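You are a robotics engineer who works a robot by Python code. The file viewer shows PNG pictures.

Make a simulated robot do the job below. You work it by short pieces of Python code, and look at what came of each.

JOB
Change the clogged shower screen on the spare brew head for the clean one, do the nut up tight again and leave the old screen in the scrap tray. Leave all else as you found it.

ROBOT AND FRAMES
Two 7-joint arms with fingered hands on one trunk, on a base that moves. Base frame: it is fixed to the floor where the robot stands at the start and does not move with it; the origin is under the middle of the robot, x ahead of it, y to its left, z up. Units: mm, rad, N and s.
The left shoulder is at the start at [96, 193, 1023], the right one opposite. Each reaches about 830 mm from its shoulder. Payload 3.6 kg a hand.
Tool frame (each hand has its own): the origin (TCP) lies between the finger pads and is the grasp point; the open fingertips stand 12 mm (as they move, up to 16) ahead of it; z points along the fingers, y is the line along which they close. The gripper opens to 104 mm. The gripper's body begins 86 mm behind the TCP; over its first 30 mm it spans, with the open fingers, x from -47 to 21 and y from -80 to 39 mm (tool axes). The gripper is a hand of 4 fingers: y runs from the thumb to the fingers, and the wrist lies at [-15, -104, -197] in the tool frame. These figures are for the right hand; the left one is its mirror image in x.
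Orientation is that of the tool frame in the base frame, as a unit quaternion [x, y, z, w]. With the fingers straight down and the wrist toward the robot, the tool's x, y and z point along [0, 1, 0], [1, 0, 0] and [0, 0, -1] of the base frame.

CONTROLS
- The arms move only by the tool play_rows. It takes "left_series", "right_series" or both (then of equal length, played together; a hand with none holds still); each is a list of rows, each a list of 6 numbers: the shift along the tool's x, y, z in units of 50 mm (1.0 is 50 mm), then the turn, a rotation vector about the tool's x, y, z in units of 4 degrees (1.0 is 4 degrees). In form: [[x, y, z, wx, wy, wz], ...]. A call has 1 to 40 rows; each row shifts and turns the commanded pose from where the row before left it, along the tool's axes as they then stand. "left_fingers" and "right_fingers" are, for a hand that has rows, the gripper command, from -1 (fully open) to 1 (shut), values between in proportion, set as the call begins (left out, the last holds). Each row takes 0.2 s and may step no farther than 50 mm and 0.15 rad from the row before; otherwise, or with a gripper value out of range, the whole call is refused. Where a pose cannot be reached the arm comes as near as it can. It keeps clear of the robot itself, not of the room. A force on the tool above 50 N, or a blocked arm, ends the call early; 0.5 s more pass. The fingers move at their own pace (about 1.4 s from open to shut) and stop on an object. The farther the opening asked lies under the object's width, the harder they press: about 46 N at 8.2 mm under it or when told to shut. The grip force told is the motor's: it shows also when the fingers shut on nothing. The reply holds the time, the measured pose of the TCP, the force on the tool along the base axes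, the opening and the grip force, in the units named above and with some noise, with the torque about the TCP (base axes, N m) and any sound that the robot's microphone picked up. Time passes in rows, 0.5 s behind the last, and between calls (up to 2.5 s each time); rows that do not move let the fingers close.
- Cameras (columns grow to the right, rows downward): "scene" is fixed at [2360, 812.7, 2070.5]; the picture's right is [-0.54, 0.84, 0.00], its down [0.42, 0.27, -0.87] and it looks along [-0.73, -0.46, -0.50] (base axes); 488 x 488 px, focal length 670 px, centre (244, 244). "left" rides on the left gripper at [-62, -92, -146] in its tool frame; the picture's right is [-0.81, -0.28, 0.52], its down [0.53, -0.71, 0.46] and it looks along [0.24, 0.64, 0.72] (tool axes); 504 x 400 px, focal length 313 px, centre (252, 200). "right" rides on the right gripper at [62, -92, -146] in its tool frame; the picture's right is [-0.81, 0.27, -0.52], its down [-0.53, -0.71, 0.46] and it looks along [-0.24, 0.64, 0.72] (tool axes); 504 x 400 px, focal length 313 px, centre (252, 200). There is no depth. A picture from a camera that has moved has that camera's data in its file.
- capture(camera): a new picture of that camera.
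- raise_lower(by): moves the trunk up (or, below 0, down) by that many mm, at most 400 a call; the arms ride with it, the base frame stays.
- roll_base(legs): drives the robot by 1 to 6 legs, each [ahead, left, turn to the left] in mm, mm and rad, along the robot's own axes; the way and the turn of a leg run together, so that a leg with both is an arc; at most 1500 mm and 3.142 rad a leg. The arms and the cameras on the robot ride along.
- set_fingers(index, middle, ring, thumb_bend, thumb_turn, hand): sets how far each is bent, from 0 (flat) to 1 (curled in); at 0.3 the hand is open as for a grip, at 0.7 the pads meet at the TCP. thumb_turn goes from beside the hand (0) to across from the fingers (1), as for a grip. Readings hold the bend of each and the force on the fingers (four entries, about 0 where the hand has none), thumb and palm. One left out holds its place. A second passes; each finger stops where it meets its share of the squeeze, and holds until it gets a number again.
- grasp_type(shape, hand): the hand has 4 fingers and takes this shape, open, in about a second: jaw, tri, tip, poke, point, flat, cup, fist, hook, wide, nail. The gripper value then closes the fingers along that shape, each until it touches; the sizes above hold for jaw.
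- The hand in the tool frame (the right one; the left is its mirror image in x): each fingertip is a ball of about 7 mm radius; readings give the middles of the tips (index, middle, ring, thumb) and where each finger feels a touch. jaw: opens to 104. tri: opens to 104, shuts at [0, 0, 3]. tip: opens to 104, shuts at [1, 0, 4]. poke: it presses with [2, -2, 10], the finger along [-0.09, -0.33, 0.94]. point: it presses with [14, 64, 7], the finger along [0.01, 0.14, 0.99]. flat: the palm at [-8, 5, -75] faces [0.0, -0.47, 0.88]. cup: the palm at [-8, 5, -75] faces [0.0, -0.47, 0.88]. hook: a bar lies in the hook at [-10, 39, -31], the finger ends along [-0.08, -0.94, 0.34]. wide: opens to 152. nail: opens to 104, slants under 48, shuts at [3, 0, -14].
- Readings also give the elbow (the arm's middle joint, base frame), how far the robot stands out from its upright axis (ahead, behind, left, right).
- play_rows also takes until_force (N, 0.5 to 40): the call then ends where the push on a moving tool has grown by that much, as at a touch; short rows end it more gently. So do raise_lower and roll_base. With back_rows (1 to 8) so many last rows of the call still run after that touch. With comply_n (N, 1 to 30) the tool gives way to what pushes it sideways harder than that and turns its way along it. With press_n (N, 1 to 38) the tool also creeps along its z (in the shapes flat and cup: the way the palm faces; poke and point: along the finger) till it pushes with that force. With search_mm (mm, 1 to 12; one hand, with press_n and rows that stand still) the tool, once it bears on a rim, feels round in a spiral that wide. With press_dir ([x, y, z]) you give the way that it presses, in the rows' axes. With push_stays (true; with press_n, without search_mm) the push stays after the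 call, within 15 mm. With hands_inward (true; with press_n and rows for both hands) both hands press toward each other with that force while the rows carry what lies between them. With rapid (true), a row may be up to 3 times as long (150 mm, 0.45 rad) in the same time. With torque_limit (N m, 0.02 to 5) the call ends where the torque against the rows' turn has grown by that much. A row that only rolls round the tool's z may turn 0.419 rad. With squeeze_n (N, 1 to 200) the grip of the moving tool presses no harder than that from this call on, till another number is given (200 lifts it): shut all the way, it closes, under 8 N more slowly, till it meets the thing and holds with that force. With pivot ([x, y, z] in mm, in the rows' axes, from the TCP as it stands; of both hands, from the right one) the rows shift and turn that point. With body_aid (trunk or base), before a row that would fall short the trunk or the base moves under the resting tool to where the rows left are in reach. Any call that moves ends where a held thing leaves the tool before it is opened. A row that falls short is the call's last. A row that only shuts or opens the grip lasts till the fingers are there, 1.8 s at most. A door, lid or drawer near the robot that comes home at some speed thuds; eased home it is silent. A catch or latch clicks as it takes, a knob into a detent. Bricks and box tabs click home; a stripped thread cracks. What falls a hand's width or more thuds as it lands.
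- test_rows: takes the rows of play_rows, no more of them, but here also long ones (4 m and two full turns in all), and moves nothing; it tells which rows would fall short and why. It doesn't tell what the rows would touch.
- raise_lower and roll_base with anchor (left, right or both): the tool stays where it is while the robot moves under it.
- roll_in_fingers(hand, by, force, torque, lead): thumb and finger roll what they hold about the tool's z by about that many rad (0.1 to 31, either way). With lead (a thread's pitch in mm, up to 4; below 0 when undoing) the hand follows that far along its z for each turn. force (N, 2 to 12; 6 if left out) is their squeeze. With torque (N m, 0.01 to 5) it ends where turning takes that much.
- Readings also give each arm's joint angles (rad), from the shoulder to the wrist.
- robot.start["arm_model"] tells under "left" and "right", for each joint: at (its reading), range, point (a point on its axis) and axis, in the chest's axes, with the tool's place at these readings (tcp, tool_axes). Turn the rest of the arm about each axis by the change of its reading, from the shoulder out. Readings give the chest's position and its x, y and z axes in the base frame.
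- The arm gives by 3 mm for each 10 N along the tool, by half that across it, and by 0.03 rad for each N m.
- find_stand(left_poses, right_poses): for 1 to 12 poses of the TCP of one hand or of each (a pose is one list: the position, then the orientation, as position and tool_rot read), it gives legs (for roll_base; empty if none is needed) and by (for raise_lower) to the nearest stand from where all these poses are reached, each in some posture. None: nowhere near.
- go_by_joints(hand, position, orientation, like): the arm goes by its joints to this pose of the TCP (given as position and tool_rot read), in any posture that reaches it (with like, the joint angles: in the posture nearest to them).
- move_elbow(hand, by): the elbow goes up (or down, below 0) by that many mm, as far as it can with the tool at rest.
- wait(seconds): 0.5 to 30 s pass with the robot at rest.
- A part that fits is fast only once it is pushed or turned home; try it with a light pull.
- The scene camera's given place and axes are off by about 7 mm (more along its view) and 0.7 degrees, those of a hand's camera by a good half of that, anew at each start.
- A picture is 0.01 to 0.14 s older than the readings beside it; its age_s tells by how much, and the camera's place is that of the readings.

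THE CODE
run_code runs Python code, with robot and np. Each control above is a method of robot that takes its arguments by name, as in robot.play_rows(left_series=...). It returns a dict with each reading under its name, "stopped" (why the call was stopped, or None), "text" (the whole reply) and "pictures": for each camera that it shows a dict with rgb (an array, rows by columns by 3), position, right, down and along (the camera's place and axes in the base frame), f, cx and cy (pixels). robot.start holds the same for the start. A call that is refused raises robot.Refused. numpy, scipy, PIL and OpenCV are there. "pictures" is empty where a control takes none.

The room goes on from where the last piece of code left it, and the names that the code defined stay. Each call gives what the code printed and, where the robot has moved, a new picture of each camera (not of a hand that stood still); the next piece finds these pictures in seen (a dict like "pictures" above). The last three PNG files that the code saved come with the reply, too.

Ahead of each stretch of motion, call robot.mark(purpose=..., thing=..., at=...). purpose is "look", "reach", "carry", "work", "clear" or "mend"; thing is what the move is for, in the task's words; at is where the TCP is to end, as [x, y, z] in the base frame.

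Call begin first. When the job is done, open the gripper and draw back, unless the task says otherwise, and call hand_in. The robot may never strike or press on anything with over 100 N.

Request:
begin()

```text
The code runs in /workdir/runs/start0.
clock: 0.0
left_position: [560.2, 157.5, 1052.5]
left_tool_rot: [0.707, 0.707, 0.001, 0.0]
left_contact_force: [0.0, -0.5, -0.4]
left_wrist_torque: [-0.01, -0.01, 0.0]
left_width: 103.6
left_grasp_force: 0.0
left_shape: jaw
left_bend: [0.3, 0.3, 0.3, 0.3, 0.97]
left_finger forces: [0.1, 0.0, 0.1, 0.0, 0.0, 0.0]
left_fingertips: [[-5.9, 58.0, 3.2], [11.0, 58.8, 3.8], [26.8, 59.9, -0.1], [-0.3, -59.9, 1.9]]
left_joint angles: [2.21, 0.604, -0.77, 1.768, 1.086, -2.011, 0.84]
left_elbow: [365.5, 355.1, 1041.9]
right_position: [415.7, -221.6, 1094.7]
right_tool_rot: [0.707, 0.707, 0.0, 0.0]
right_contact_force: [0.1, 0.2, -0.2]
right_wrist_torque: [0.02, 0.0, 0.01]
right_width: 103.7
right_grasp_force: 0.2
right_shape: jaw
right_bend: [0.3, 0.3, 0.3, 0.3, 0.97]
right_finger forces: [0.1, 0.0, 0.0, 0.0, 0.1, 0.0]
right_fingertips: [[6.6, 58.2, 2.8], [-9.9, 58.9, 4.1], [-28.0, 59.1, -0.5], [-0.5, -59.3, 1.8]]
right_joint angles: [0.688, 2.211, 0.674, 2.112, 2.011, -1.29, 0.867]
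right_elbow: [109.6, -432.6, 1227.3]
trunk travel left (down, up): [-250.0, 286.0]
robot x, y, heading: [-2.9, 2.4, 0.0]
stands out: [636.0, 292.0, 431.0, 510.0]
chest position: [80.7, 0.4, 1034.8]
chest axes: [[0.8012, 0.0, -0.5984], [0.0, 1.0, 0.0], [0.5984, 0.0, 0.8012]]
at 0 s; pictures: scene, right, left
```

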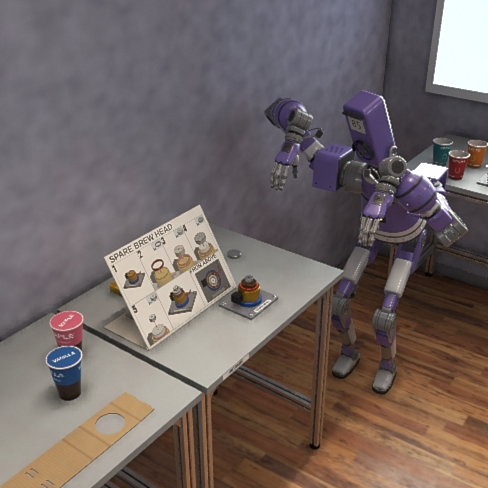

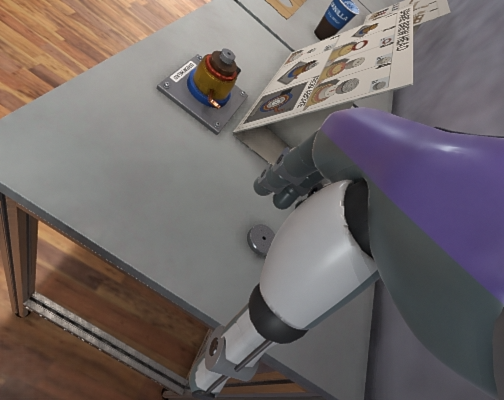

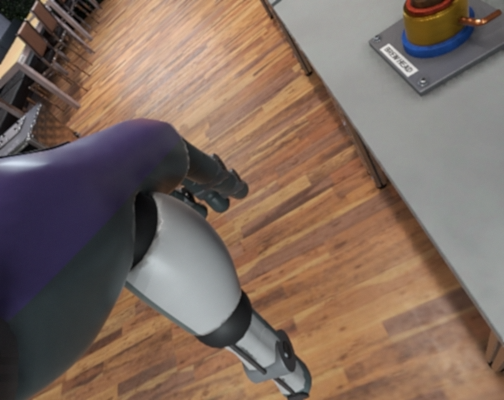

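```python
from PIL import Image
import numpy as np, os
print(robot.start.keys())
P=robot.start['pictures']
for k,v in P.items():
    print(k,{a:(b if a!='rgb' else b.shape) for a,b in v.items()})
def crop(img,box,s,name):
    im=Image.fromarray(img).crop(box); im=im.resize((int(im.width*s),int(im.height*s)),Image.LANCZOS); im.save(name)
crop(P['scene']['rgb'],(90,190,300,360),5,'a.png')
crop(P['right']['rgb'],(140,0,460,270),3.5,'b.png')
print(robot.start['arm_model'])
```

```text
dict_keys(['stopped', 'text', 'clock', 'left_position', 'left_tool_rot', 'left_contact_force', 'left_wrist_torque', 'left_width', 'left_grasp_force', 'left_shape', 'left_bend', 'left_finger forces', 'left_fingertips', 'left_joint angles', 'left_elbow', 'right_position', 'right_tool_rot', 'right_contact_force', 'right_wrist_torque', 'right_width', 'right_grasp_force', 'right_shape', 'right_bend', 'right_finger forces', 'right_fingertips', 'right_joint angles', 'right_elbow', 'trunk travel left (down, up)', 'robot x, y, heading', 'stands out', 'chest position', 'chest axes', 'pictures', 'arm_model'])
scene {'position': array([2360. ,  812.7, 2070.5]), 'right': array([-0.5369,  0.8436,  0.    ]), 'down': array([ 0.4229,  0.2691, -0.8653]), 'along': array([-0.73  , -0.4646, -0.5013]), 'f': 670.4, 'cx': 244.0, 'cy': 244.0, 'age_s': 0.086, 'rgb': (488, 488, 3)}
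right {'position': array([ 323.3, -158.8, 1240. ]), 'right': array([ 0.2758, -0.8106,  0.5165]), 'down': array([-0.7129, -0.533 , -0.4557]), 'along': array([ 0.6446, -0.2425, -0.7249]), 'f': 313.1, 'cx': 252.0, 'cy': 200.0, 'age_s': 0.046, 'rgb': (400, 504, 3)}
left {'position': array([ 467.1,   94.7, 1198.4]), 'right': array([-0.2754, -0.8108, -0.5165]), 'down': array([-0.7134,  0.5325, -0.4555]), 'along': array([ 0.6444,  0.2429, -0.725 ]), 'f': 313.1, 'cx': 252.0, 'cy': 200.0, 'age_s': 0.046, 'rgb': (400, 504, 3)}
{'left': {'at': [2.20976, 0.60336, -0.76952, 1.76854, 1.08594, -2.0101, 0.83881], 'range': [[-1.15192, 2.96706], [-0.40143, 2.56563], [-2.56563, 2.56563], [0.03491, 2.51327], [-2.86234, 2.86234], [-2.00713, 2.00713], [-3.00197, 3.00197]], 'point': [[20.0, 124.6, 0.0], [20.0, 192.6, 0.0], [81.9, 245.7, 46.0], [223.0, 352.9, 176.9], [219.2, 303.8, 260.1], [172.4, 172.0, 397.1], [225.2, 172.0, 381.7]], 'axis': [[0.0, -1.0, 0.0], [-0.5963, 0.0, 0.8028], [-0.661, -0.5674, -0.491], [0.7421, -0.5914, -0.3156], [0.239, 0.6733, -0.6997], [-0.2081, -0.6683, -0.7141], [-0.96, 0.0, 0.2798]], 'slides': [False, False, False, False, False, False, False], 'tcp': [374.1, 157.0, 301.5], 'tool_axes': [[0.0, 1.0, 0.0], [0.8013, 0.0, 0.5983], [0.5983, 0.0, -0.8013]]}, 'right': {'at': [0.68836, 2.21098, 0.67352, 2.11237, 2.00992, -1.28927, 0.86743], 'range': [[-1.15192, 2.96706], [-0.40143, 2.56563], [-2.56563, 2.56563], [0.03491, 2.51327], [-2.86234, 2.86234], [-2.00713, 2.00713], [-3.00197, 3.00197]], 'point': [[20.0, -124.6, 0.0], [20.0, -192.6, 0.0], [-15.5, -267.7, 43.2], [-90.1, -432.0, 169.7], [-54.6, -378.9, 242.3], [31.7, -235.4, 343.9], [84.5, -235.4, 328.5]], 'axis': [[0.0, -1.0, 0.0], [-0.7723, 0.0, -0.6353], [-0.3795, -0.802, 0.4614], [-0.8799, 0.467, 0.0879], [0.4406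, 0.7326, 0.5187], [0.2132, -0.6467, 0.7323], [0.9601, -0.0002, -0.2797]], 'slides': [False, False, False, False, False, False, False], 'tcp': [233.4, -220.5, 248.3], 'tool_axes': [[0.0002, 1.0, 0.0], [0.8012, -0.0001, 0.5984], [0.5984, -0.0002, -0.8012]]}}
at 0 s; pictures: a.png, b.png
```

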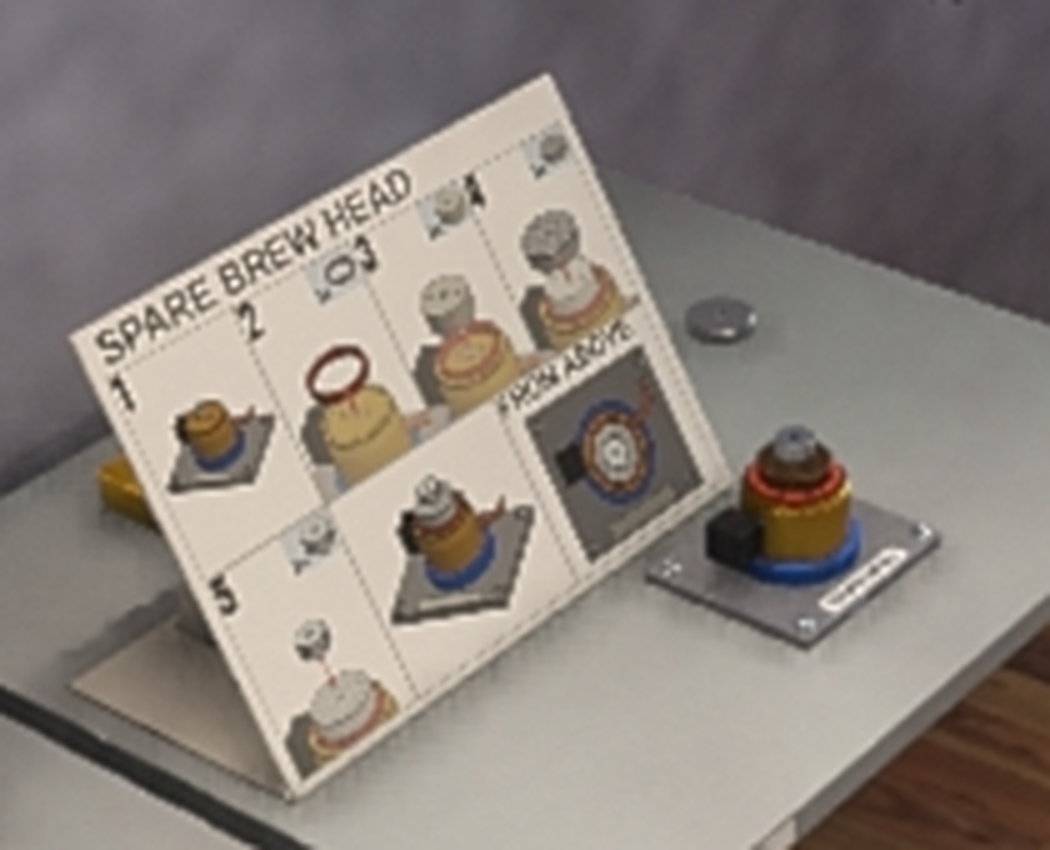

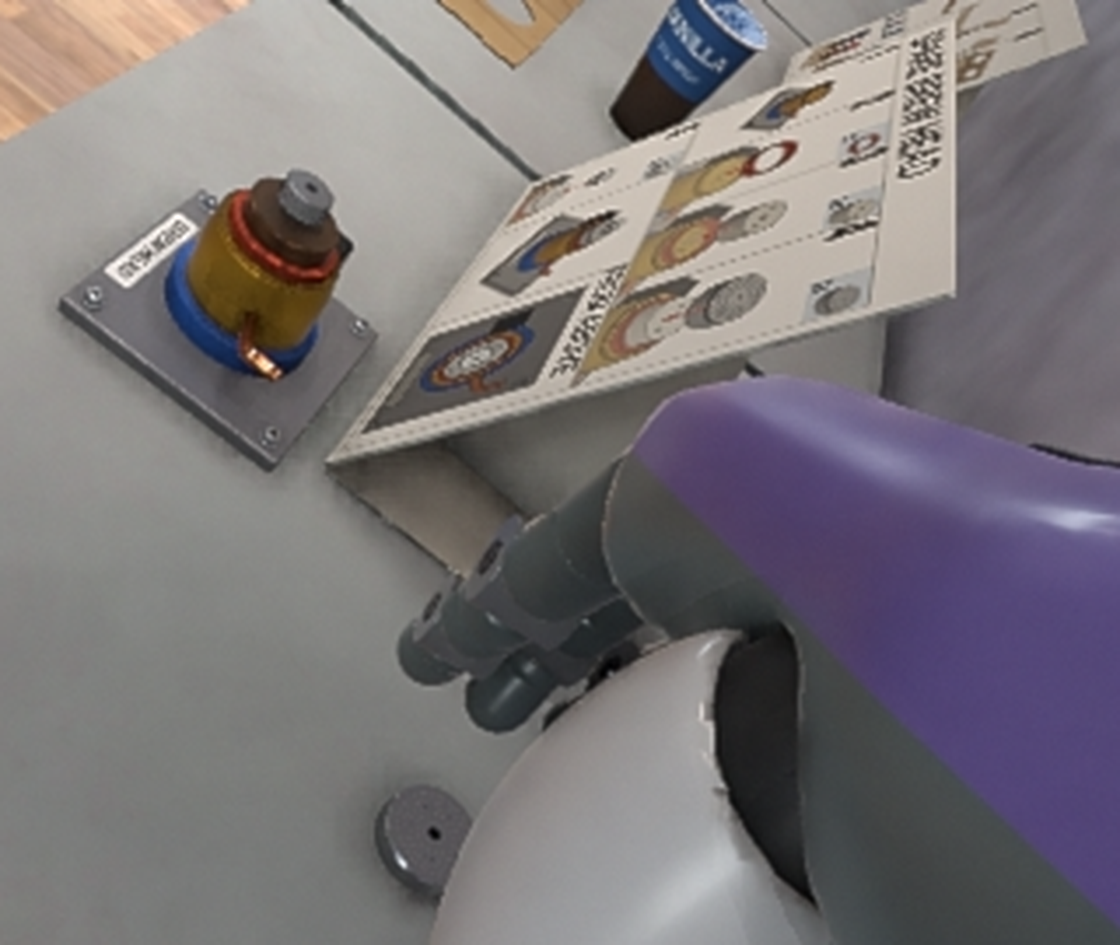

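```python
from scipy.spatial.transform import Rotation as R
def ray(c,u,v):
    d=c['along']+c['right']*(u-c['cx'])/c['f']+c['down']*(v-c['cy'])/c['f']
    return np.array(c['position']),d/np.linalg.norm(d)
def tri(*obs):
    A=np.zeros((3,3));b=np.zeros(3);rs=[]
    for c,u,v in obs:
        p,d=ray(c,u,v);M=np.eye(3)-np.outer(d,d);A+=M;b+=M@p;rs.append((p,M))
    x=np.linalg.solve(A,b)
    return x.round(1),[round(float(np.linalg.norm(M@(x-p))),1) for p,M in rs]
def onz(c,u,v,z):
    p,d=ray(c,u,v);return (p+d*(z-p[2])/d[2]).round(1)
def proj(c,x):
    d=np.array(x)-c['position'];z=d@c['along']
    return np.array([c['cx']+c['f']*(d@c['right'])/z,c['cy']+c['f']*(d@c['down'])/z])
def avg(cam,n=6):
    L=[robot.capture(camera=cam)['pictures'][cam] for i in range(n)]
    c=dict(L[-1]); c['rgb']=np.mean([l['rgb'] for l in L],0).round().astype(np.uint8)
    for k in ('position','right','down','along'): c[k]=np.mean([l[k] for l in L],0)
    return c
S0=avg('scene');R0=avg('right');L0=avg('left')
S=lambda x,y:(S0,90+x/5,190+y/5)
Rr=lambda x,y:(R0,140+x/3.5,y/3.5)
print('nut',tri(S(796,433),Rr(312,187)))
print('screen',tri(S(722,315),Rr(433,833)))
print('plate corners',tri(S(940,535),Rr(60,302)),tri(S(645,572),Rr(378,334)))
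print('sheet',tri(S(549,72),Rr(955,294)),tri(S(70,335),Rr(955,17)),tri(S(735,478),Rr(327,465)))
crop(S0['rgb'],(90,240,170,340),10,'a.png')
crop(L0['rgb'],(350,0,504,110),6,'b.png')
crop(S0['rgb'],(0,0,488,488),2.2,'c.png')
```

```text
nut (array([ 862.8, -121.2,  930.5]), [0.3, 0.3])
screen (array([ 626.3, -335.7,  831.2]), [4.1, 4.1])
plate corners (array([789.7, -51.4, 835. ]), [4.4, 4.4]) (array([ 930.3, -194. ,  838.5]), [2.6, 2.6])
sheet (array([ 795.4, -359.3, 1100.7]), [11.0, 11.0]) (array([1213.2, -388.6, 1104.8]), [10.5, 10.5]) (array([ 804.2, -206.8,  834. ]), [1.6, 1.6])
at 0 s; pictures: a.png, b.png, c.png
```

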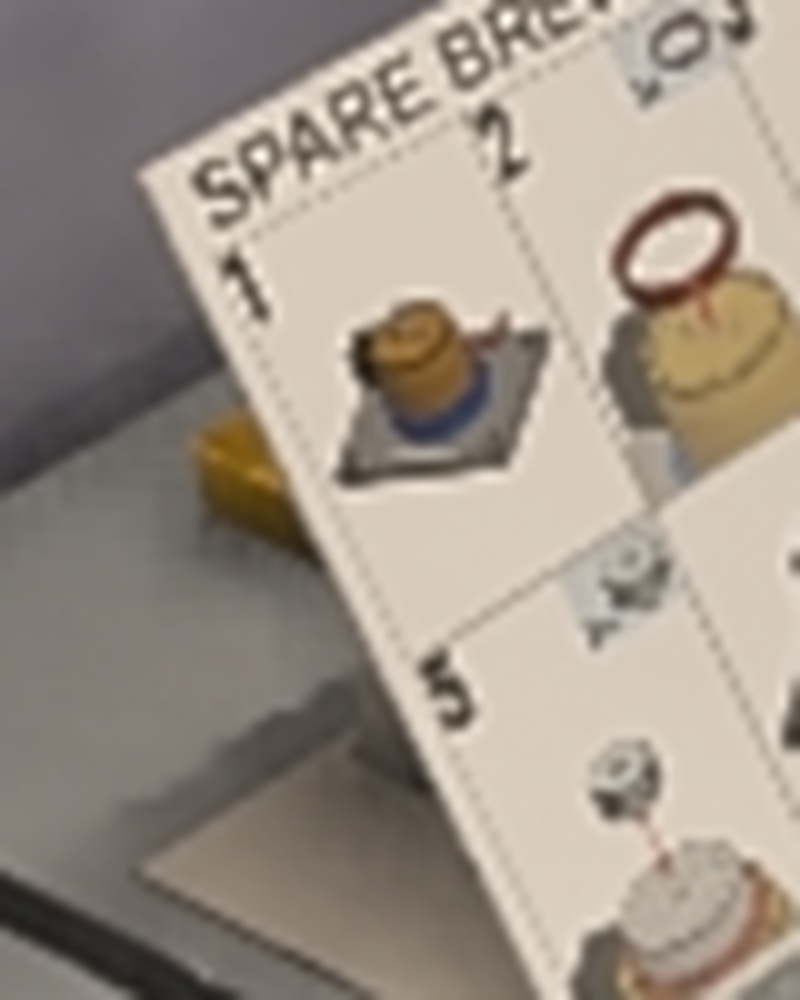

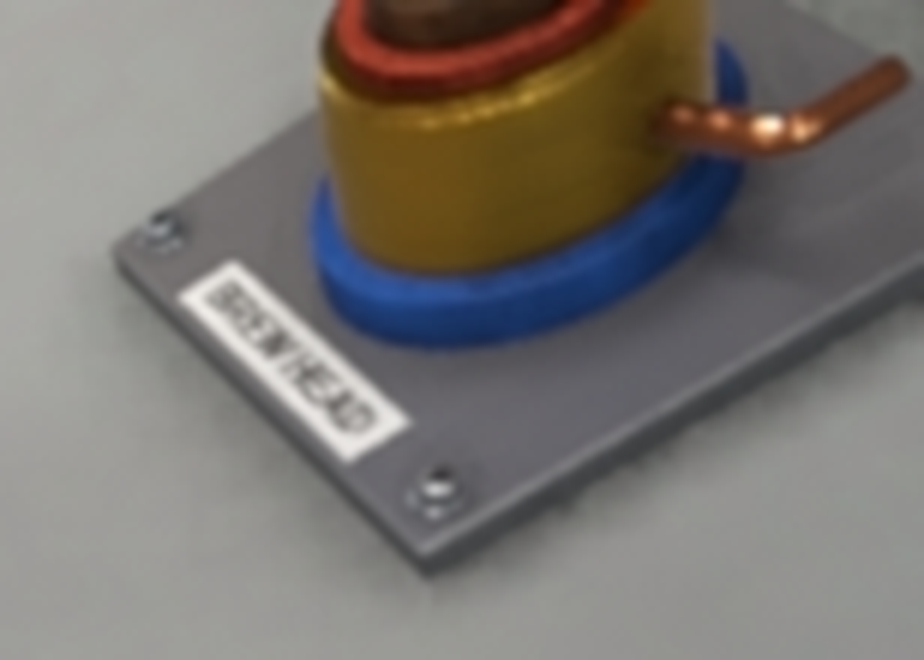

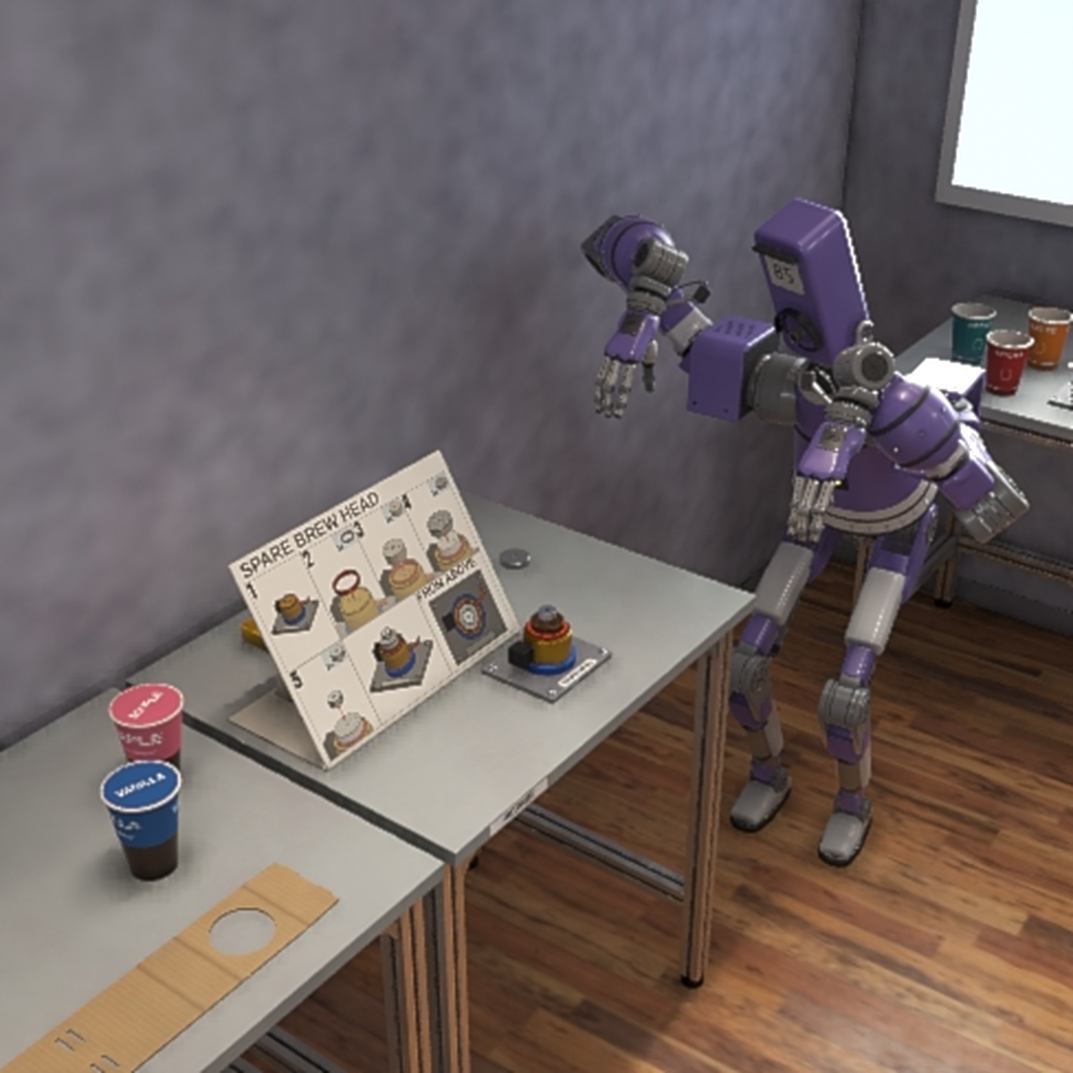

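```python
z=828
C=lambda x,y:(S0,x/2.2,y/2.2)
for n,p in dict(c_front_near=(756,596),c_front_far=(455,855),back_far=(125,683),back_near=(470,497),sheet_foot=(229,719),sheet_foot2=(328,768),sheet_foot3=(519,637),foot4=(277,691),pink=(155,770),blue=(150,865)).items():
    print(n,onz(*C(*p),z))
for zz in (828,850,860):
  print('yellow top corner',onz(S0,90+19.5,240+44,zz),'bottom',onz(S0,90+20.5,240+50.5,zz),onz(S0,90+31,240+56,zz))
for p in [(0,185),(215,322),(365,398),(380,250),(0,118),(170,32),(236,0)]:
    print(p,onz(R0,*p,z))
for p in [(273,0),(504,340)]: print(onz(L0,*p,z))
print(tri((L0,350+428/6,553/6),Rr(60,302)),tri((L0,350+437/6,487/6),Rr(93,294)),tri((L0,350+160/6,228/6),Rr(208,200)), tri((L0,350+900/6,68/6),Rr(279,376)))
crop(R0['rgb'],(200,80,420,300),5,'a.png')
crop(R0['rgb'],(150,30,270,140),9,'b.png')
crop(R0['rgb'],(230,210,290,270),12,'c.png')
```

```text
c_front_near [522.3  51.4 828. ]
c_front_far [1260.2   -6.   828. ]
back_far [1221.  -612.6  828. ]
back_near [ 495.8 -513.3  828. ]
sheet_foot [1204.3 -428.2  828. ]
sheet_foot2 [1213.6 -244.3  828. ]
sheet_foot3 [ 818.7 -200.   828. ]
foot4 [1118.7 -415.7  828. ]
pink [1339.4 -434.3  828. ]
blue [1473.4 -308.2  828. ]
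yellow top corner [1018.4 -575.6  828. ] bottom [1045.7 -546.2  828. ] [1051.3 -495.6  828. ]
yellow top corner [1042.1 -551.   850. ] bottom [1069.  -522.2  850. ] [1074.5 -472.4  850. ]
yellow top corner [1052.9 -539.8  860. ] bottom [1079.6 -511.2  860. ] [1085.  -461.9  860. ]
(0, 185) [491.5   1.6 828. ]
(215, 322) [ 466.2 -310.3  828. ]
(365, 398) [ 469.5 -593.4  828. ]
(380, 250) [ 775.3 -621.7  828. ]
(0, 118) [569.1  62.9 828. ]
(170, 32) [962.3  12.4 828. ]
(236, 0) [1295.4  -34.   828. ]
[1321.9  -25.1  828. ]
[495.7  47.4 828. ]
(array([759.4, -54.9, 861.5]), [1.8, 1.8]) (array([770.3, -64.6, 866.9]), [0.6, 0.6]) (array([896.5, -74.2, 866.8]), [1.2, 1.2]) (array([ 769.2, -159.7,  894. ]), [0.8, 0.8])
at 0 s; pictures: a.png, b.png, c.png
```

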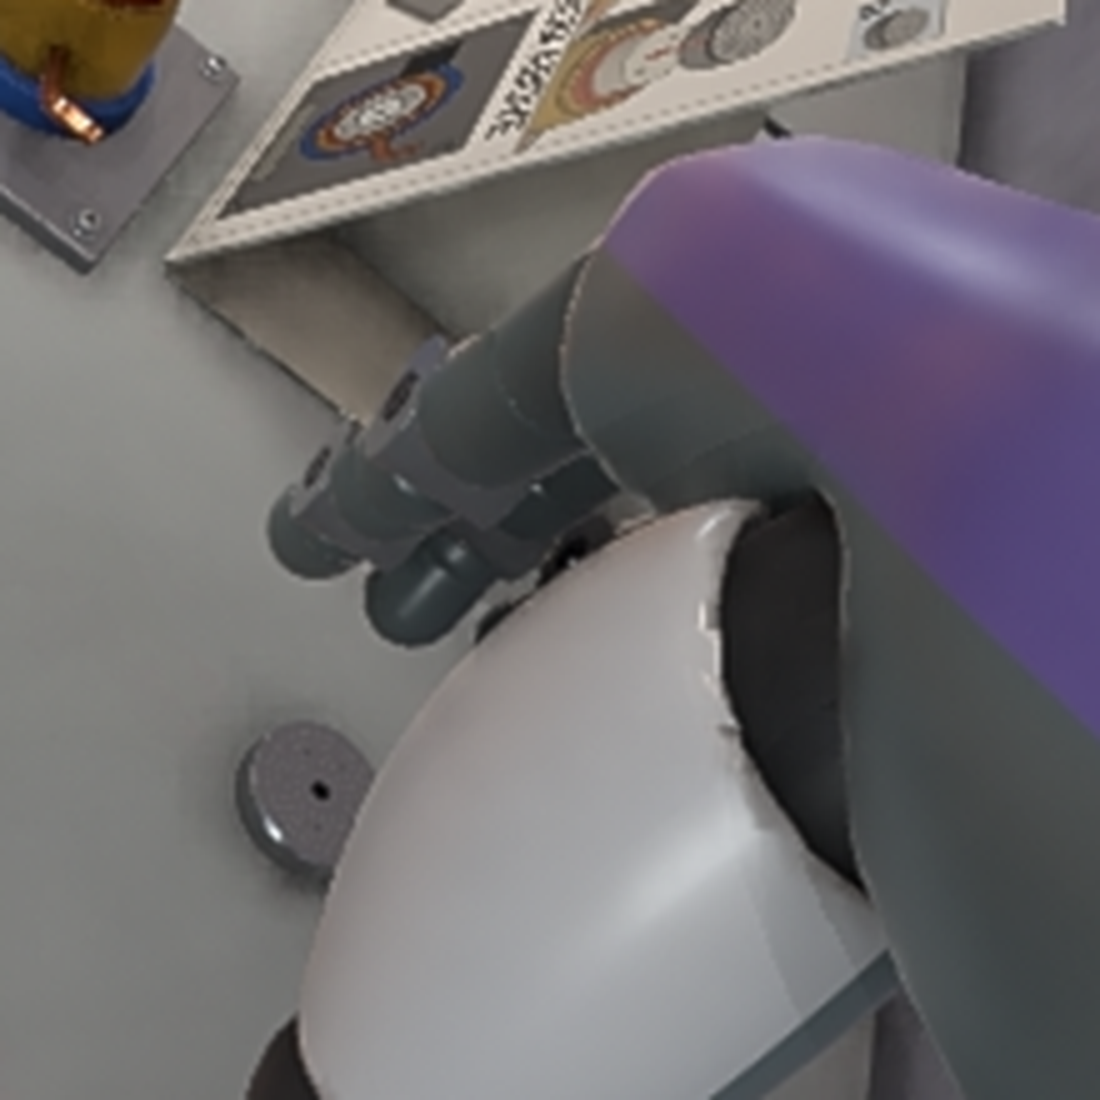

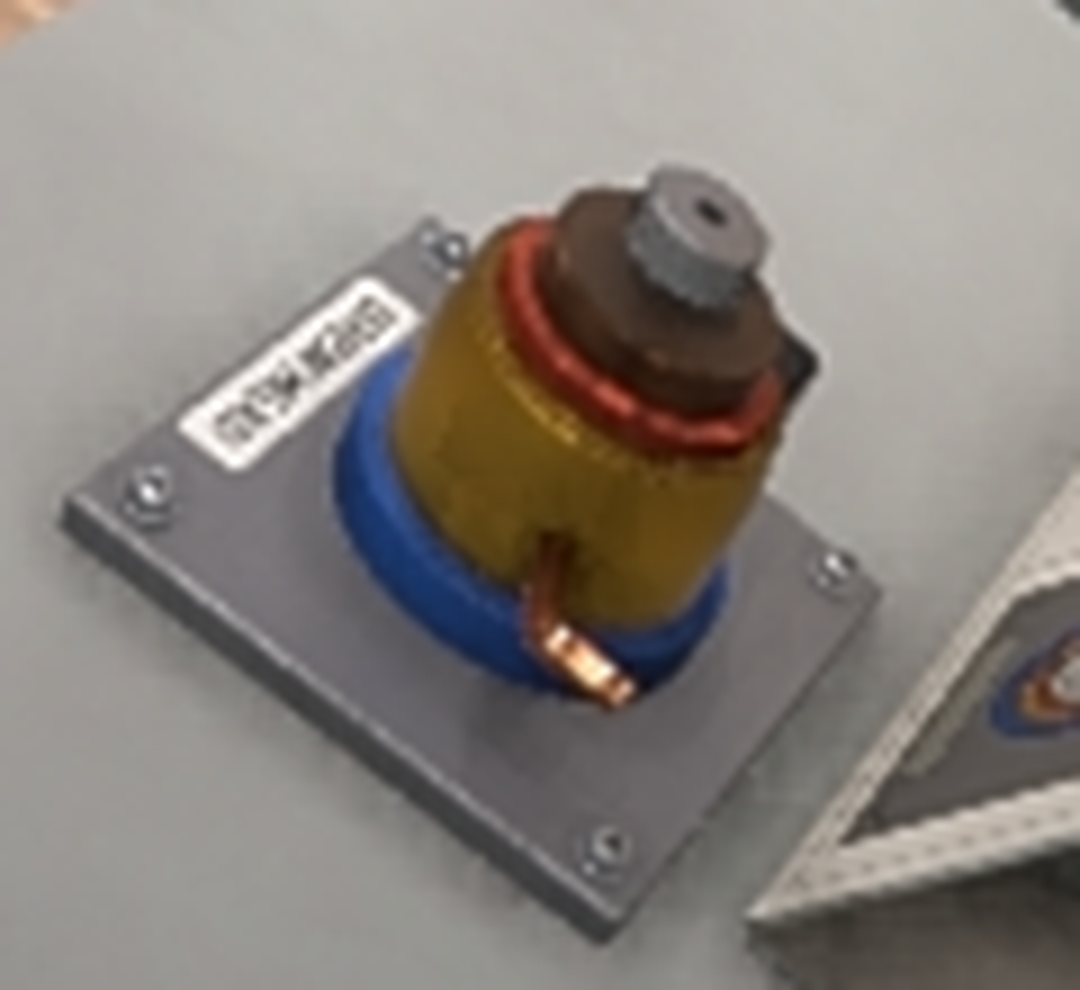

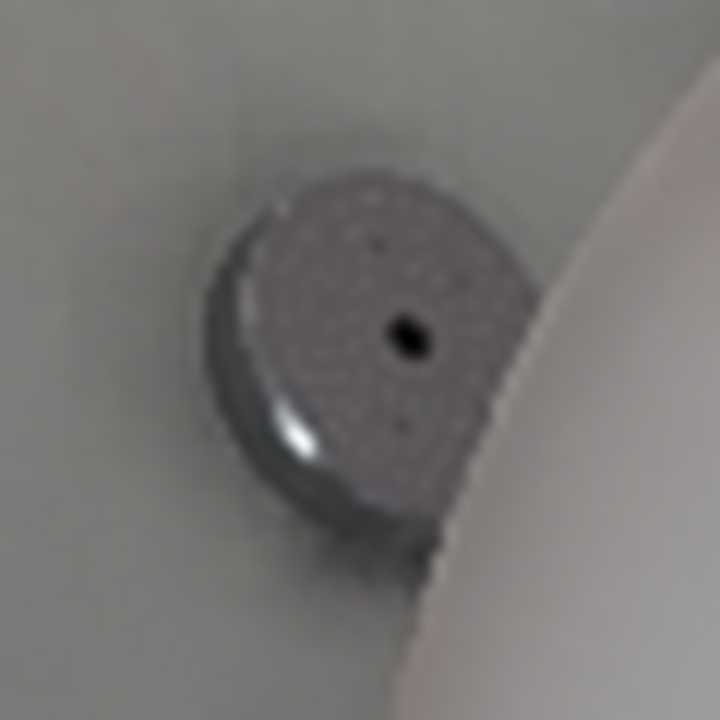

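```python
from PIL import ImageDraw
def Rm(q): return R.from_quat(q).as_matrix()
def show(c,box,s,name,pts=(),col='lime'):
    im=Image.fromarray(c['rgb']).crop(box); im=im.resize((int(im.width*s),int(im.height*s)),Image.BICUBIC)
    d=ImageDraw.Draw(im)
    for p in pts:
        u,v=proj(c,p); x=(u-box[0])*s;y=(v-box[1])*s
        d.ellipse([x-2,y-2,x+2,y+2],fill=col)
    im.save(name)
st=robot.start
tips=[]
for h in ('left','right'):
    for t in st[h+'_fingertips']:
        tips.append(np.array(st[h+'_position'])+Rm(st[h+'_tool_rot'])@np.array(t))
print(np.round(tips))
show(S0,(255,140,405,260),7,'a.png',tips)
show(S0,(210,240,290,330),12,'b.png')
show(R0,(180,150,330,400),4,'c.png',tips[4:])
```

```text
[[ 618.  152. 1049.]
 [ 619.  169. 1049.]
 [ 620.  184. 1053.]
 [ 500.  157. 1051.]
 [ 474. -215. 1092.]
 [ 475. -232. 1091.]
 [ 475. -250. 1095.]
 [ 356. -222. 1093.]]
at 0 s; pictures: a.png, b.png, c.png
```

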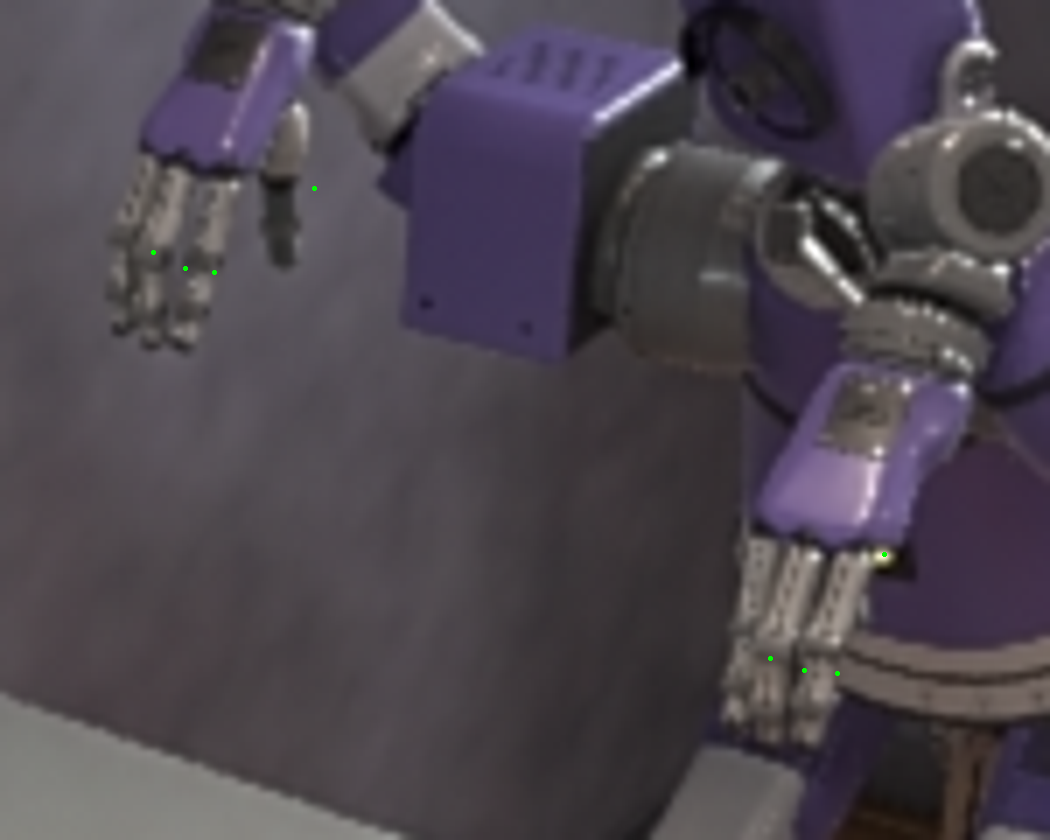

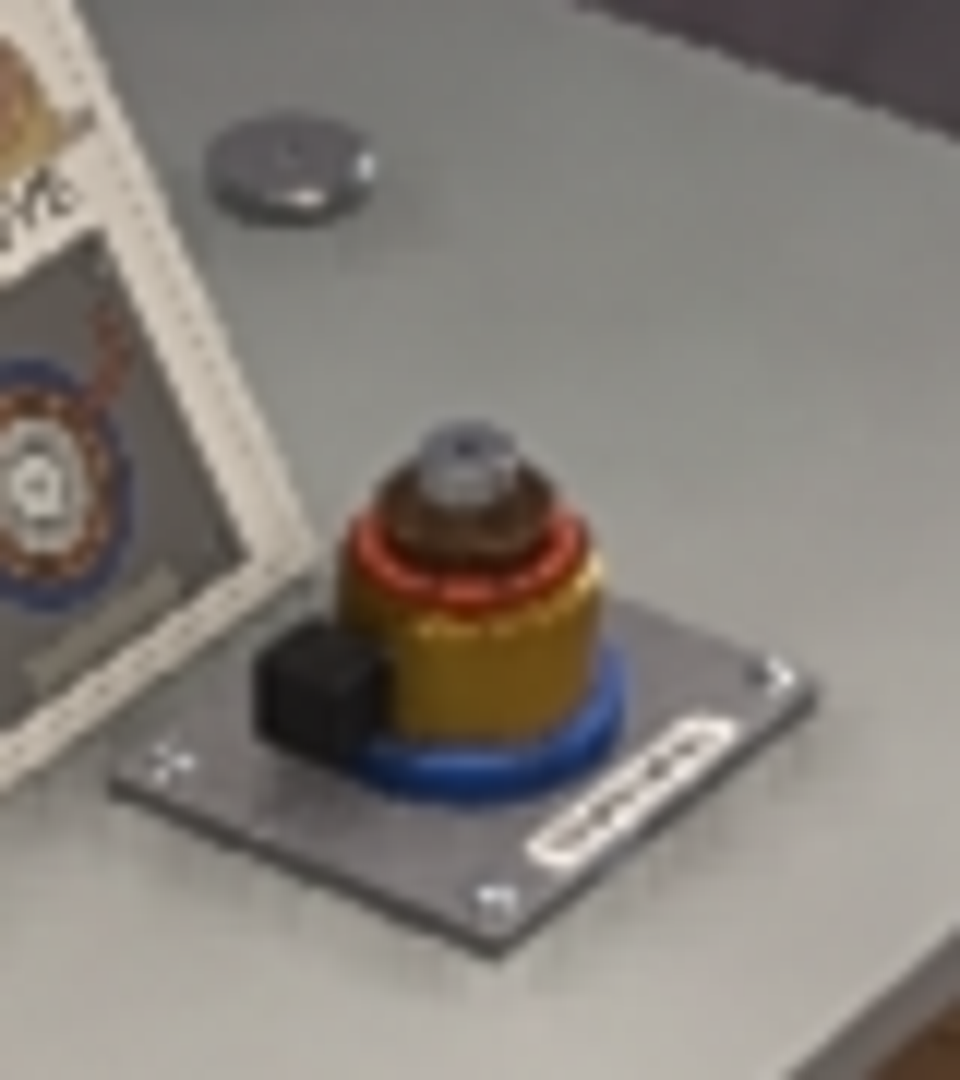

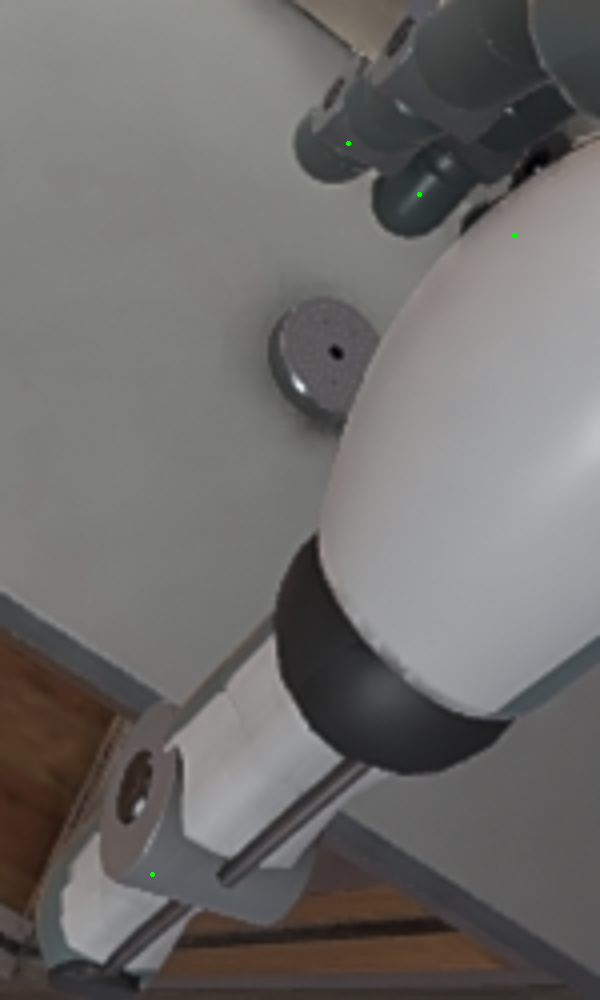

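```python
from scipy.optimize import least_squares
def adj(c,p):
    # p: shift (3, cam axes), rotation (3, cam axes)
    M=np.array([c['right'],c['down'],c['along']]).T
    U,_,Vt=np.linalg.svd(M);M=U@Vt
    M2=M@R.from_rotvec(p[3:]).as_matrix()
    d=dict(c);d['position']=np.array(c['position'])+M@p[:3];d['right'],d['down'],d['along']=M2.T
    return d
Sb=lambda x,y:('scene',S0,210+x/12,240+y/12)
Sa=lambda x,y:('scene',S0,255+x/7,140+y/7)
Rb=lambda x,y:('right',R0,150+x/9,30+y/9)
Lb=lambda x,y:('left',L0,350+x/6,y/6)
obs={'nut':[Sb(466,447),Rb(710,211)],
 's1':[Sb(772,675),Rb(150,492),Lb(437,487)],
 's2':[Sb(494,900),Rb(447,248),Lb(160,228)],
 's3':[Sb(170,762),Rb(834,568)],
 'c1':[Sb(818,686),Rb(62,503),Lb(426,553)],
 'scr':[Sb(291,153),('right',R0,230+408/12,210+338/12)],
 'pipe':[Rb(622,692),Lb(897,70)],
 'sh1':[('scene',)+S(549,72),('right',)+Rr(955,294)],
 'sh2':[('scene',)+S(70,335),('right',)+Rr(955,17)],
 'sh3':[Sb(318,560),Rb(750,918)]}
known=[(tips[4],Sa(183,337)),(tips[5],Sa(153,335)),(tips[6],Sa(122,322)),(tips[7],Sa(284,255)),(tips[0],Sa(805,735)),(tips[1],Sa(772,732)),(tips[2],Sa(738,718))]
names=list(obs);cams=['scene','right','left']
def res(x):
    cp={k:x[6*i:6*i+6] for i,k in enumerate(cams)};r=[]
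    for k in cams:
        s=(5,.009) if k=='scene' else (2.5,.005)
        r+=list(cp[k][:3]/s[0])+list(cp[k][3:]/s[1])
    for i,n in enumerate(names):
        X=x[18+3*i:21+3*i]
        for k,c,u,v in obs[n]: r+=list((proj(adj(c,cp[k]),X)-[u,v])/0.5)
    for X,(k,c,u,v) in known: r+=list((proj(adj(c,cp[k]),X)-[u,v])/1.5)
    return np.array(r)
x0=np.concatenate([np.zeros(18)]+[tri(*[o[1:] for o in obs[n]])[0] for n in names])
sol=least_squares(res,x0,x_scale='jac');x=sol.x
CP={k:x[6*i:6*i+6] for i,k in enumerate(cams)}
print({k:v.round(4) for k,v in CP.items()},sol.cost)
for i,n in enumerate(names):print(n,x[18+3*i:21+3*i].round(1))
S1=adj(S0,CP['scene']);R1=adj(R0,CP['right']);L1=adj(L0,CP['left'])
z=x[18+3*names.index('c1')+2]-7;print(z)
C=lambda x,y:(S1,x/2.2,y/2.2)
for n,p in dict(c_front_near=(756,596),c_front_far=(455,855),back_far=(125,683),back_near=(470,497),sheet_foot=(229,719),sheet_foot2=(328,768),sheet_foot3=(519,637),foot4=(277,691)).items():
    print(n,onz(*C(*p),z))
print('yellow',onz(S1,90+20.5,240+50.5,z),onz(S1,90+31,240+56,z),onz(S1,90+19.5,240+44,z+22))
for p in [(0,185),(215,322),(365,398),(380,250),(0,118),(170,32)]:
    print(p,onz(R1,*p,z))
def ony(c,u,v,y):
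    p,d=ray(c,u,v);return (p+d*(y-p[1])/d[1]).round(1)
print('toes',onz(*C(832,862),0),onz(*C(742,828),0),'leg',onz(*C(693,985),0),'knee',ony(*C(838,712),110),'chest',ony(*C(785,325),0),ony(*C(765,250),0),'waist',ony(*C(835,520),0))
print('wall',onz(*C(735,585),0))
```

```text
{'scene': array([ 0.9815, -2.0789, -1.5828,  0.0137,  0.0059,  0.0065]), 'right': array([ 7.1190e-01,  1.3010e-01,  1.7677e+00, -4.0000e-04,  1.0000e-04,
        4.0000e-04]), 'left': array([-2.8980e-01,  1.0632e+00,  4.3520e-01, -2.3000e-03,  3.0000e-04,
        5.0000e-04])} 48.433105551929074
nut [ 833.4 -124.8  947. ]
s1 [773.6 -65.4 861.9]
s2 [901.6 -75.3 861.6]
s3 [ 892.  -183.2  861.3]
c1 [763.1 -55.2 857.3]
scr [ 605.5 -327.5  862.7]
pipe [ 770.7 -159.4  891.5]
sh1 [ 767.  -354.5 1116.4]
sh2 [1185.8 -389.  1115.9]
sh3 [ 781.3 -205.9  855.7]
850.2592149067582
c_front_near [493.6  52.2 850.3]
c_front_far [1241.1   -7.2  850.3]
back_far [1191.  -620.5  850.3]
back_near [ 453.3 -521.5  850.3]
sheet_foot [1177.3 -433.4  850.3]
sheet_foot2 [1189.9 -247.3  850.3]
sheet_foot3 [ 790.1 -202.6  850.3]
foot4 [1090.7 -420.9  850.3]
yellow [1014.2 -553.6  850.3] [1020.9 -502.1  850.3] [1010.5 -558.3  872.3]
(0, 185) [483.3  -8.6 850.3]
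(215, 322) [ 459.2 -302.9  850.3]
(365, 398) [ 462.2 -570.   850.3]
(380, 250) [ 750.6 -596.7  850.3]
(0, 118) [556.5  49.2 850.3]
(170, 32) [927.4   1.3 850.3]
toes [71.2 94.4  0. ] [  72.3 -108.3    0. ] leg [523.5   2.8   0. ] knee [196.3 110.  463.2] chest [ 338.6    0.  1243. ] [ 438.9    0.  1391. ] waist [ 10.4   0.  747.5]
wall [-826.2 -549.6    0. ]
at 0 s; pictures: none, as the robot has not moved
```

```python
def ori(yaw=0,tilt=0,roll=0):
    # fingers down, tool y at heading yaw (deg); tilt: fingers lean forward (deg)
    B=np.array([[0,1,0],[1,0,0],[0,0,-1.]]).T
    return R.from_euler('z',yaw,degrees=True).as_matrix()@R.from_euler('x',roll,degrees=True).as_matrix()@R.from_euler('y',-tilt,degrees=True).as_matrix()@B
def Q(M): return R.from_matrix(M).as_quat().tolist()
def pose(p,M): return list(map(float,p))+Q(M)
print(ori(0,20)[:,2])
for yl in (0,-20,-40):
  r=robot.find_stand(left_poses=[pose([833,-125,940],ori(yl)),pose([833,-125,1000],ori(yl)),pose([833,-125,940],ori(yl+25)),pose([833,-125,940],ori(yl-25))],
   right_poses=[pose([833,-125,925],ori(15)),pose([833,-125,1000],ori(15)),pose([605,-327,858],ori(0)),pose([960,-500,885],ori(-10,15))])
  print(yl,r['text'] if isinstance(r,dict) else r)
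r=robot.find_stand(left_poses=[pose([833,-125,940],ori(-20))],right_poses=[pose([833,-125,925],ori(15)),pose([605,-327,858],ori(0))]);print(r)
```

```text
[ 0.34202014  0.         -0.93969262]
0 legs: [[225.0, -150.0, 0.0]]
by: 200.0
-20 legs: [[225.0, -150.0, 0.0]]
by: 200.0
-40 legs: [[300.0, -225.0, 0.0], [0.0, 0.0, -0.262]]
by: 200.0
{'stopped': None, 'text': 'legs: [[225.0, -75.0, 0.0], [0.0, 0.0, -0.262]]\nby: 0.0', 'legs': [[225.0, -75.0, 0.0], [0.0, 0.0, -0.262]], 'by': 0.0, 'pictures': {}}
at 0 s; pictures: scene
```

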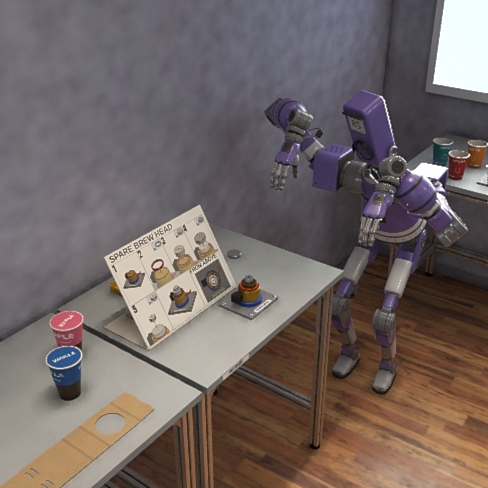

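```python
AM=robot.start['arm_model']
def fk(h,q,chest=None):
    m=AM[h];Rt=np.eye(3);t=np.zeros(3);pts=[]
    for i in range(7):
        a=np.array(m['axis'][i]);a=a/np.linalg.norm(a);p=np.array(m['point'][i])
        pts.append(Rt@p+t)
        Ri=R.from_rotvec(a*(q[i]-m['at'][i])).as_matrix()
        t=t+Rt@(p-Ri@p);Rt=Rt@Ri
    P=Rt@np.array(m['tcp'])+t;M=Rt@np.array(m['tool_axes']).T
    if chest is not None:
        cp,cM=chest;P=cp+cM@P;M=cM@M;pts=[cp+cM@p for p in pts]
    return P,M,np.array(pts)
def chest_of(r): return np.array(r['chest position']),np.array(r['chest axes']).T
ch=chest_of(st)
for h in ('left','right'):
    P_,M_,pts=fk(h,st[h+'_joint angles'],ch);print(P_.round(),M_.round(2),pts.round())
def ik(h,P,M,chest,q0,w=1.0):
    rg=np.array(AM[h]['range']);mid=rg.mean(1);half=(rg[:,1]-rg[:,0])/2
    def f(q):
        p,m,_=fk(h,q,chest)
        return np.concatenate([(p-P),300*R.from_matrix(m@M.T).as_rotvec(),w*((q-mid)/half)**3])
    s=least_squares(f,np.clip(q0,rg[:,0]+1e-3,rg[:,1]-1e-3),bounds=(rg[:,0],rg[:,1]))
    return s.x,np.linalg.norm(s.fun[:6])
for dz in (100,200):
 for base in ([225,-150],[240,-110]):
  print('==',dz,base)
  c=(ch[0]+[base[0],base[1],dz],ch[1])
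  for h,p,M in [('left',[833,-125,940],ori(-20)),('left',[833,-125,940],ori(-50)),('left',[833,-125,940],ori(10)),('right',[833,-125,925],ori(15)),('right',[605,-327,858],ori(0)),('right',[960,-500,885],ori(-10,15))]:
    q,e=ik(h,np.array(p),M,c,np.array(st[h+'_joint angles']))
    print(h,p,q.round(2),round(e,1),fk(h,q,c)[2][3].round())
```

```text
[ 561.  158. 1052.] [[-0.  1. -0.]
 [ 1.  0. -0.]
 [-0. -0. -1.]] [[  97.  125. 1023.]
 [  97.  193. 1023.]
 [ 174.  246. 1023.]
 [ 365.  353. 1043.]
 [ 412.  304. 1112.]
 [ 457.  173. 1250.]
 [ 490.  173. 1206.]]
[ 416. -220. 1094.] [[-0.  1. -0.]
 [ 1.  0.  0.]
 [ 0. -0. -1.]] [[  97. -124. 1023.]
 [  97. -192. 1023.]
 [  94. -267. 1079.]
 [ 110. -432. 1225.]
 [ 182. -378. 1262.]
 [ 312. -235. 1291.]
 [ 345. -235. 1247.]]
== 100 [225, -150]
left [833, -125, 940] [ 2.07  0.53 -1.33  1.73  0.99 -1.31  0.85] 0.0 [ 604.  175. 1088.]
left [833, -125, 940] [ 1.98  0.54 -1.19  1.59  1.3  -1.19  0.11] 0.0 [ 598.  181. 1069.]
left [833, -125, 940] [ 2.24  0.41 -1.56  1.7   0.95 -1.52  1.47] 0.0 [ 620.  140. 1130.]
right [833, -125, 925] [-0.95  2.57  1.57  1.84  0.97 -1.15  1.12] 49.2 [ 599. -488. 1118.]
right [605, -327, 858] [-1.03  1.98  1.35  2.51  0.71 -1.34  1.49] 44.8 [ 472. -617. 1102.]
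right [960, -500, 885] [-0.7   2.32  0.91  1.3   0.92 -0.52  1.23] 0.0 [ 548. -556. 1158.]
== 100 [240, -110]
left [833, -125, 940] [ 2.1   0.44 -1.38  1.73  0.97 -1.34  0.95] 0.0 [ 630.  189. 1095.]
left [833, -125, 940] [ 2.    0.47 -1.22  1.62  1.24 -1.19  0.23] 0.0 [ 623.  200. 1071.]
left [833, -125, 940] [ 2.27  0.3  -1.6   1.68  0.98 -1.55  1.56] 0.0 [ 643.  148. 1140.]
right [833, -125, 925] [-0.94  2.57  1.57  1.84  1.   -1.21  1.1 ] 13.9 [ 614. -448. 1121.]
right [605, -327, 858] [-1.08  1.74  1.39  2.51  0.75 -1.16  1.28] 52.9 [ 415. -605. 1106.]
right [960, -500, 885] [-0.64  2.25  0.82  1.31  0.97 -0.43  1.17] 0.0 [ 546. -532. 1164.]
== 200 [225, -150]
left [833, -125, 940] [ 1.82  0.51 -1.31  1.69  0.77 -1.2   0.83] 0.0 [ 589.  171. 1120.]
left [833, -125, 940] [ 1.76  0.53 -1.18  1.55  1.15 -1.06  0.05] 0.0 [ 582.  176. 1109.]
left [833, -125, 940] [ 1.98  0.4  -1.54  1.66  0.71 -1.46  1.49] 0.0 [ 613.  137. 1155.]
right [833, -125, 925] [-1.15  2.57  1.53  1.8   0.75 -1.04  1.17] 54.2 [ 592. -488. 1160.]
right [605, -327, 858] [-0.83  2.23  0.61  2.5   0.16 -1.26  2.05] 0.0 [ 526. -580. 1219.]
right [960, -500, 885] [-0.92  2.41  0.88  1.14  0.61 -0.38  1.58] 0.0 [ 569. -534. 1206.]
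== 200 [240, -110]
left [833, -125, 940] [ 1.85  0.43 -1.37  1.69  0.74 -1.24  0.94] 0.0 [ 615.  186. 1123.]
left [833, -125, 940] [ 1.78  0.46 -1.22  1.58  1.08 -1.07  0.17] 0.0 [ 606.  196. 1109.]
left [833, -125, 940] [ 2.01  0.29 -1.59  1.64  0.73 -1.49  1.58] 0.0 [ 638.  146. 1161.]
right [833, -125, 925] [-1.15  2.57  1.53  1.8   0.76 -1.1   1.15] 18.6 [ 607. -448. 1160.]
right [605, -327, 858] [-0.75  2.03  0.47  2.51  0.06 -1.14  1.95] 4.1 [ 490. -576. 1225.]
right [960, -500, 885] [-0.89  2.34  0.8   1.15  0.57 -0.3   1.62] 0.0 [ 570. -511. 1213.]
at 0 s; pictures: none, as the robot has not moved
```

```python
rng=np.random.default_rng(0)
def sols(h,P,M,c,n=14):
    rg=np.array(AM[h]['range']);out=[]
    for i in range(n):
        q,e=ik(h,np.array(P,float),M,c,rng.uniform(rg[:,0],rg[:,1]))
        if e<2 and not any(np.abs(q-o).max()<.3 for o in out): out.append(q)
    return out
c=(ch[0]+[200,-100,200],ch[1])
for h,p,M in [('right',[833,-125,925],ori(15)),('right',[605,-327,858],ori(0)),('right',[605,-327,858],ori(-30)),('right',[960,-500,885],ori(-15,25))]:
    for q in sols(h,p,M,c): print(h,p,q.round(2),fk(h,q,c)[2][3].round())
```

```text
right [833, -125, 925] [ 1.8   0.45 -1.3   1.56  0.72 -1.19  0.86] [ 569. -402. 1112.]
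right [833, -125, 925] [ 2.08  0.47 -1.71  1.56 -2.26  1.   -2.07] [ 586. -407. 1182.]
right [605, -327, 858] [ 0.92  1.25 -0.9   2.42  0.29 -1.17  1.25] [ 347. -581. 1112.]
right [605, -327, 858] [ 0.91  1.25 -0.89  2.42 -2.85  1.17 -1.9 ] [ 347. -581. 1111.]
right [605, -327, 858] [-0.66  2.07  0.47  2.42  0.16 -1.03  1.93] [ 458. -560. 1240.]
right [605, -327, 858] [-0.83  2.24  0.68  2.41  0.43 -1.45  2.37] [ 507. -525. 1221.]
right [605, -327, 858] [ 0.43  0.19 -0.11  2.41 -0.25 -1.67  0.63] [ 260. -349.  917.]
right [605, -327, 858] [ 1.27  1.09 -1.27  2.41  0.26 -1.66  1.79] [ 403. -556. 1091.]
right [605, -327, 858] [ 1.73  1.1  -1.79  2.41 -2.81  1.6  -1.13] [ 443. -557. 1140.]
right [605, -327, 858] [ 0.42  0.11 -0.07  2.41  2.86  1.65 -2.6 ] [ 257. -324.  914.]
right [960, -500, 885] [ 2.12 -0.04  2.25  0.98  2.86  0.53  1.19] [ 607. -302. 1176.]
right [960, -500, 885] [ 1.42  0.64 -0.63  0.98  0.27 -0.54  0.67] [ 497. -464. 1053.]
right [960, -500, 885] [-1.03  2.42  0.92  0.98  0.13 -0.39  2.05] [ 544. -481. 1180.]
right [960, -500, 885] [ 1.66  0.78 -1.24  0.98 -2.86  0.47 -1.97] [ 508. -491. 1104.]
at 0 s; pictures: none, as the robot has not moved
```

```python
def gam(c,g=0.6):
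    d=dict(c);d['rgb']=(255*(c['rgb']/255.)**g).astype(np.uint8);return d
show(gam(R1),(150,220,504,400),3.2,'a.png')
show(gam(S1),(290,150,488,400),4.4,'b.png')
```

```text
at 0 s; pictures: a.png, b.png
```

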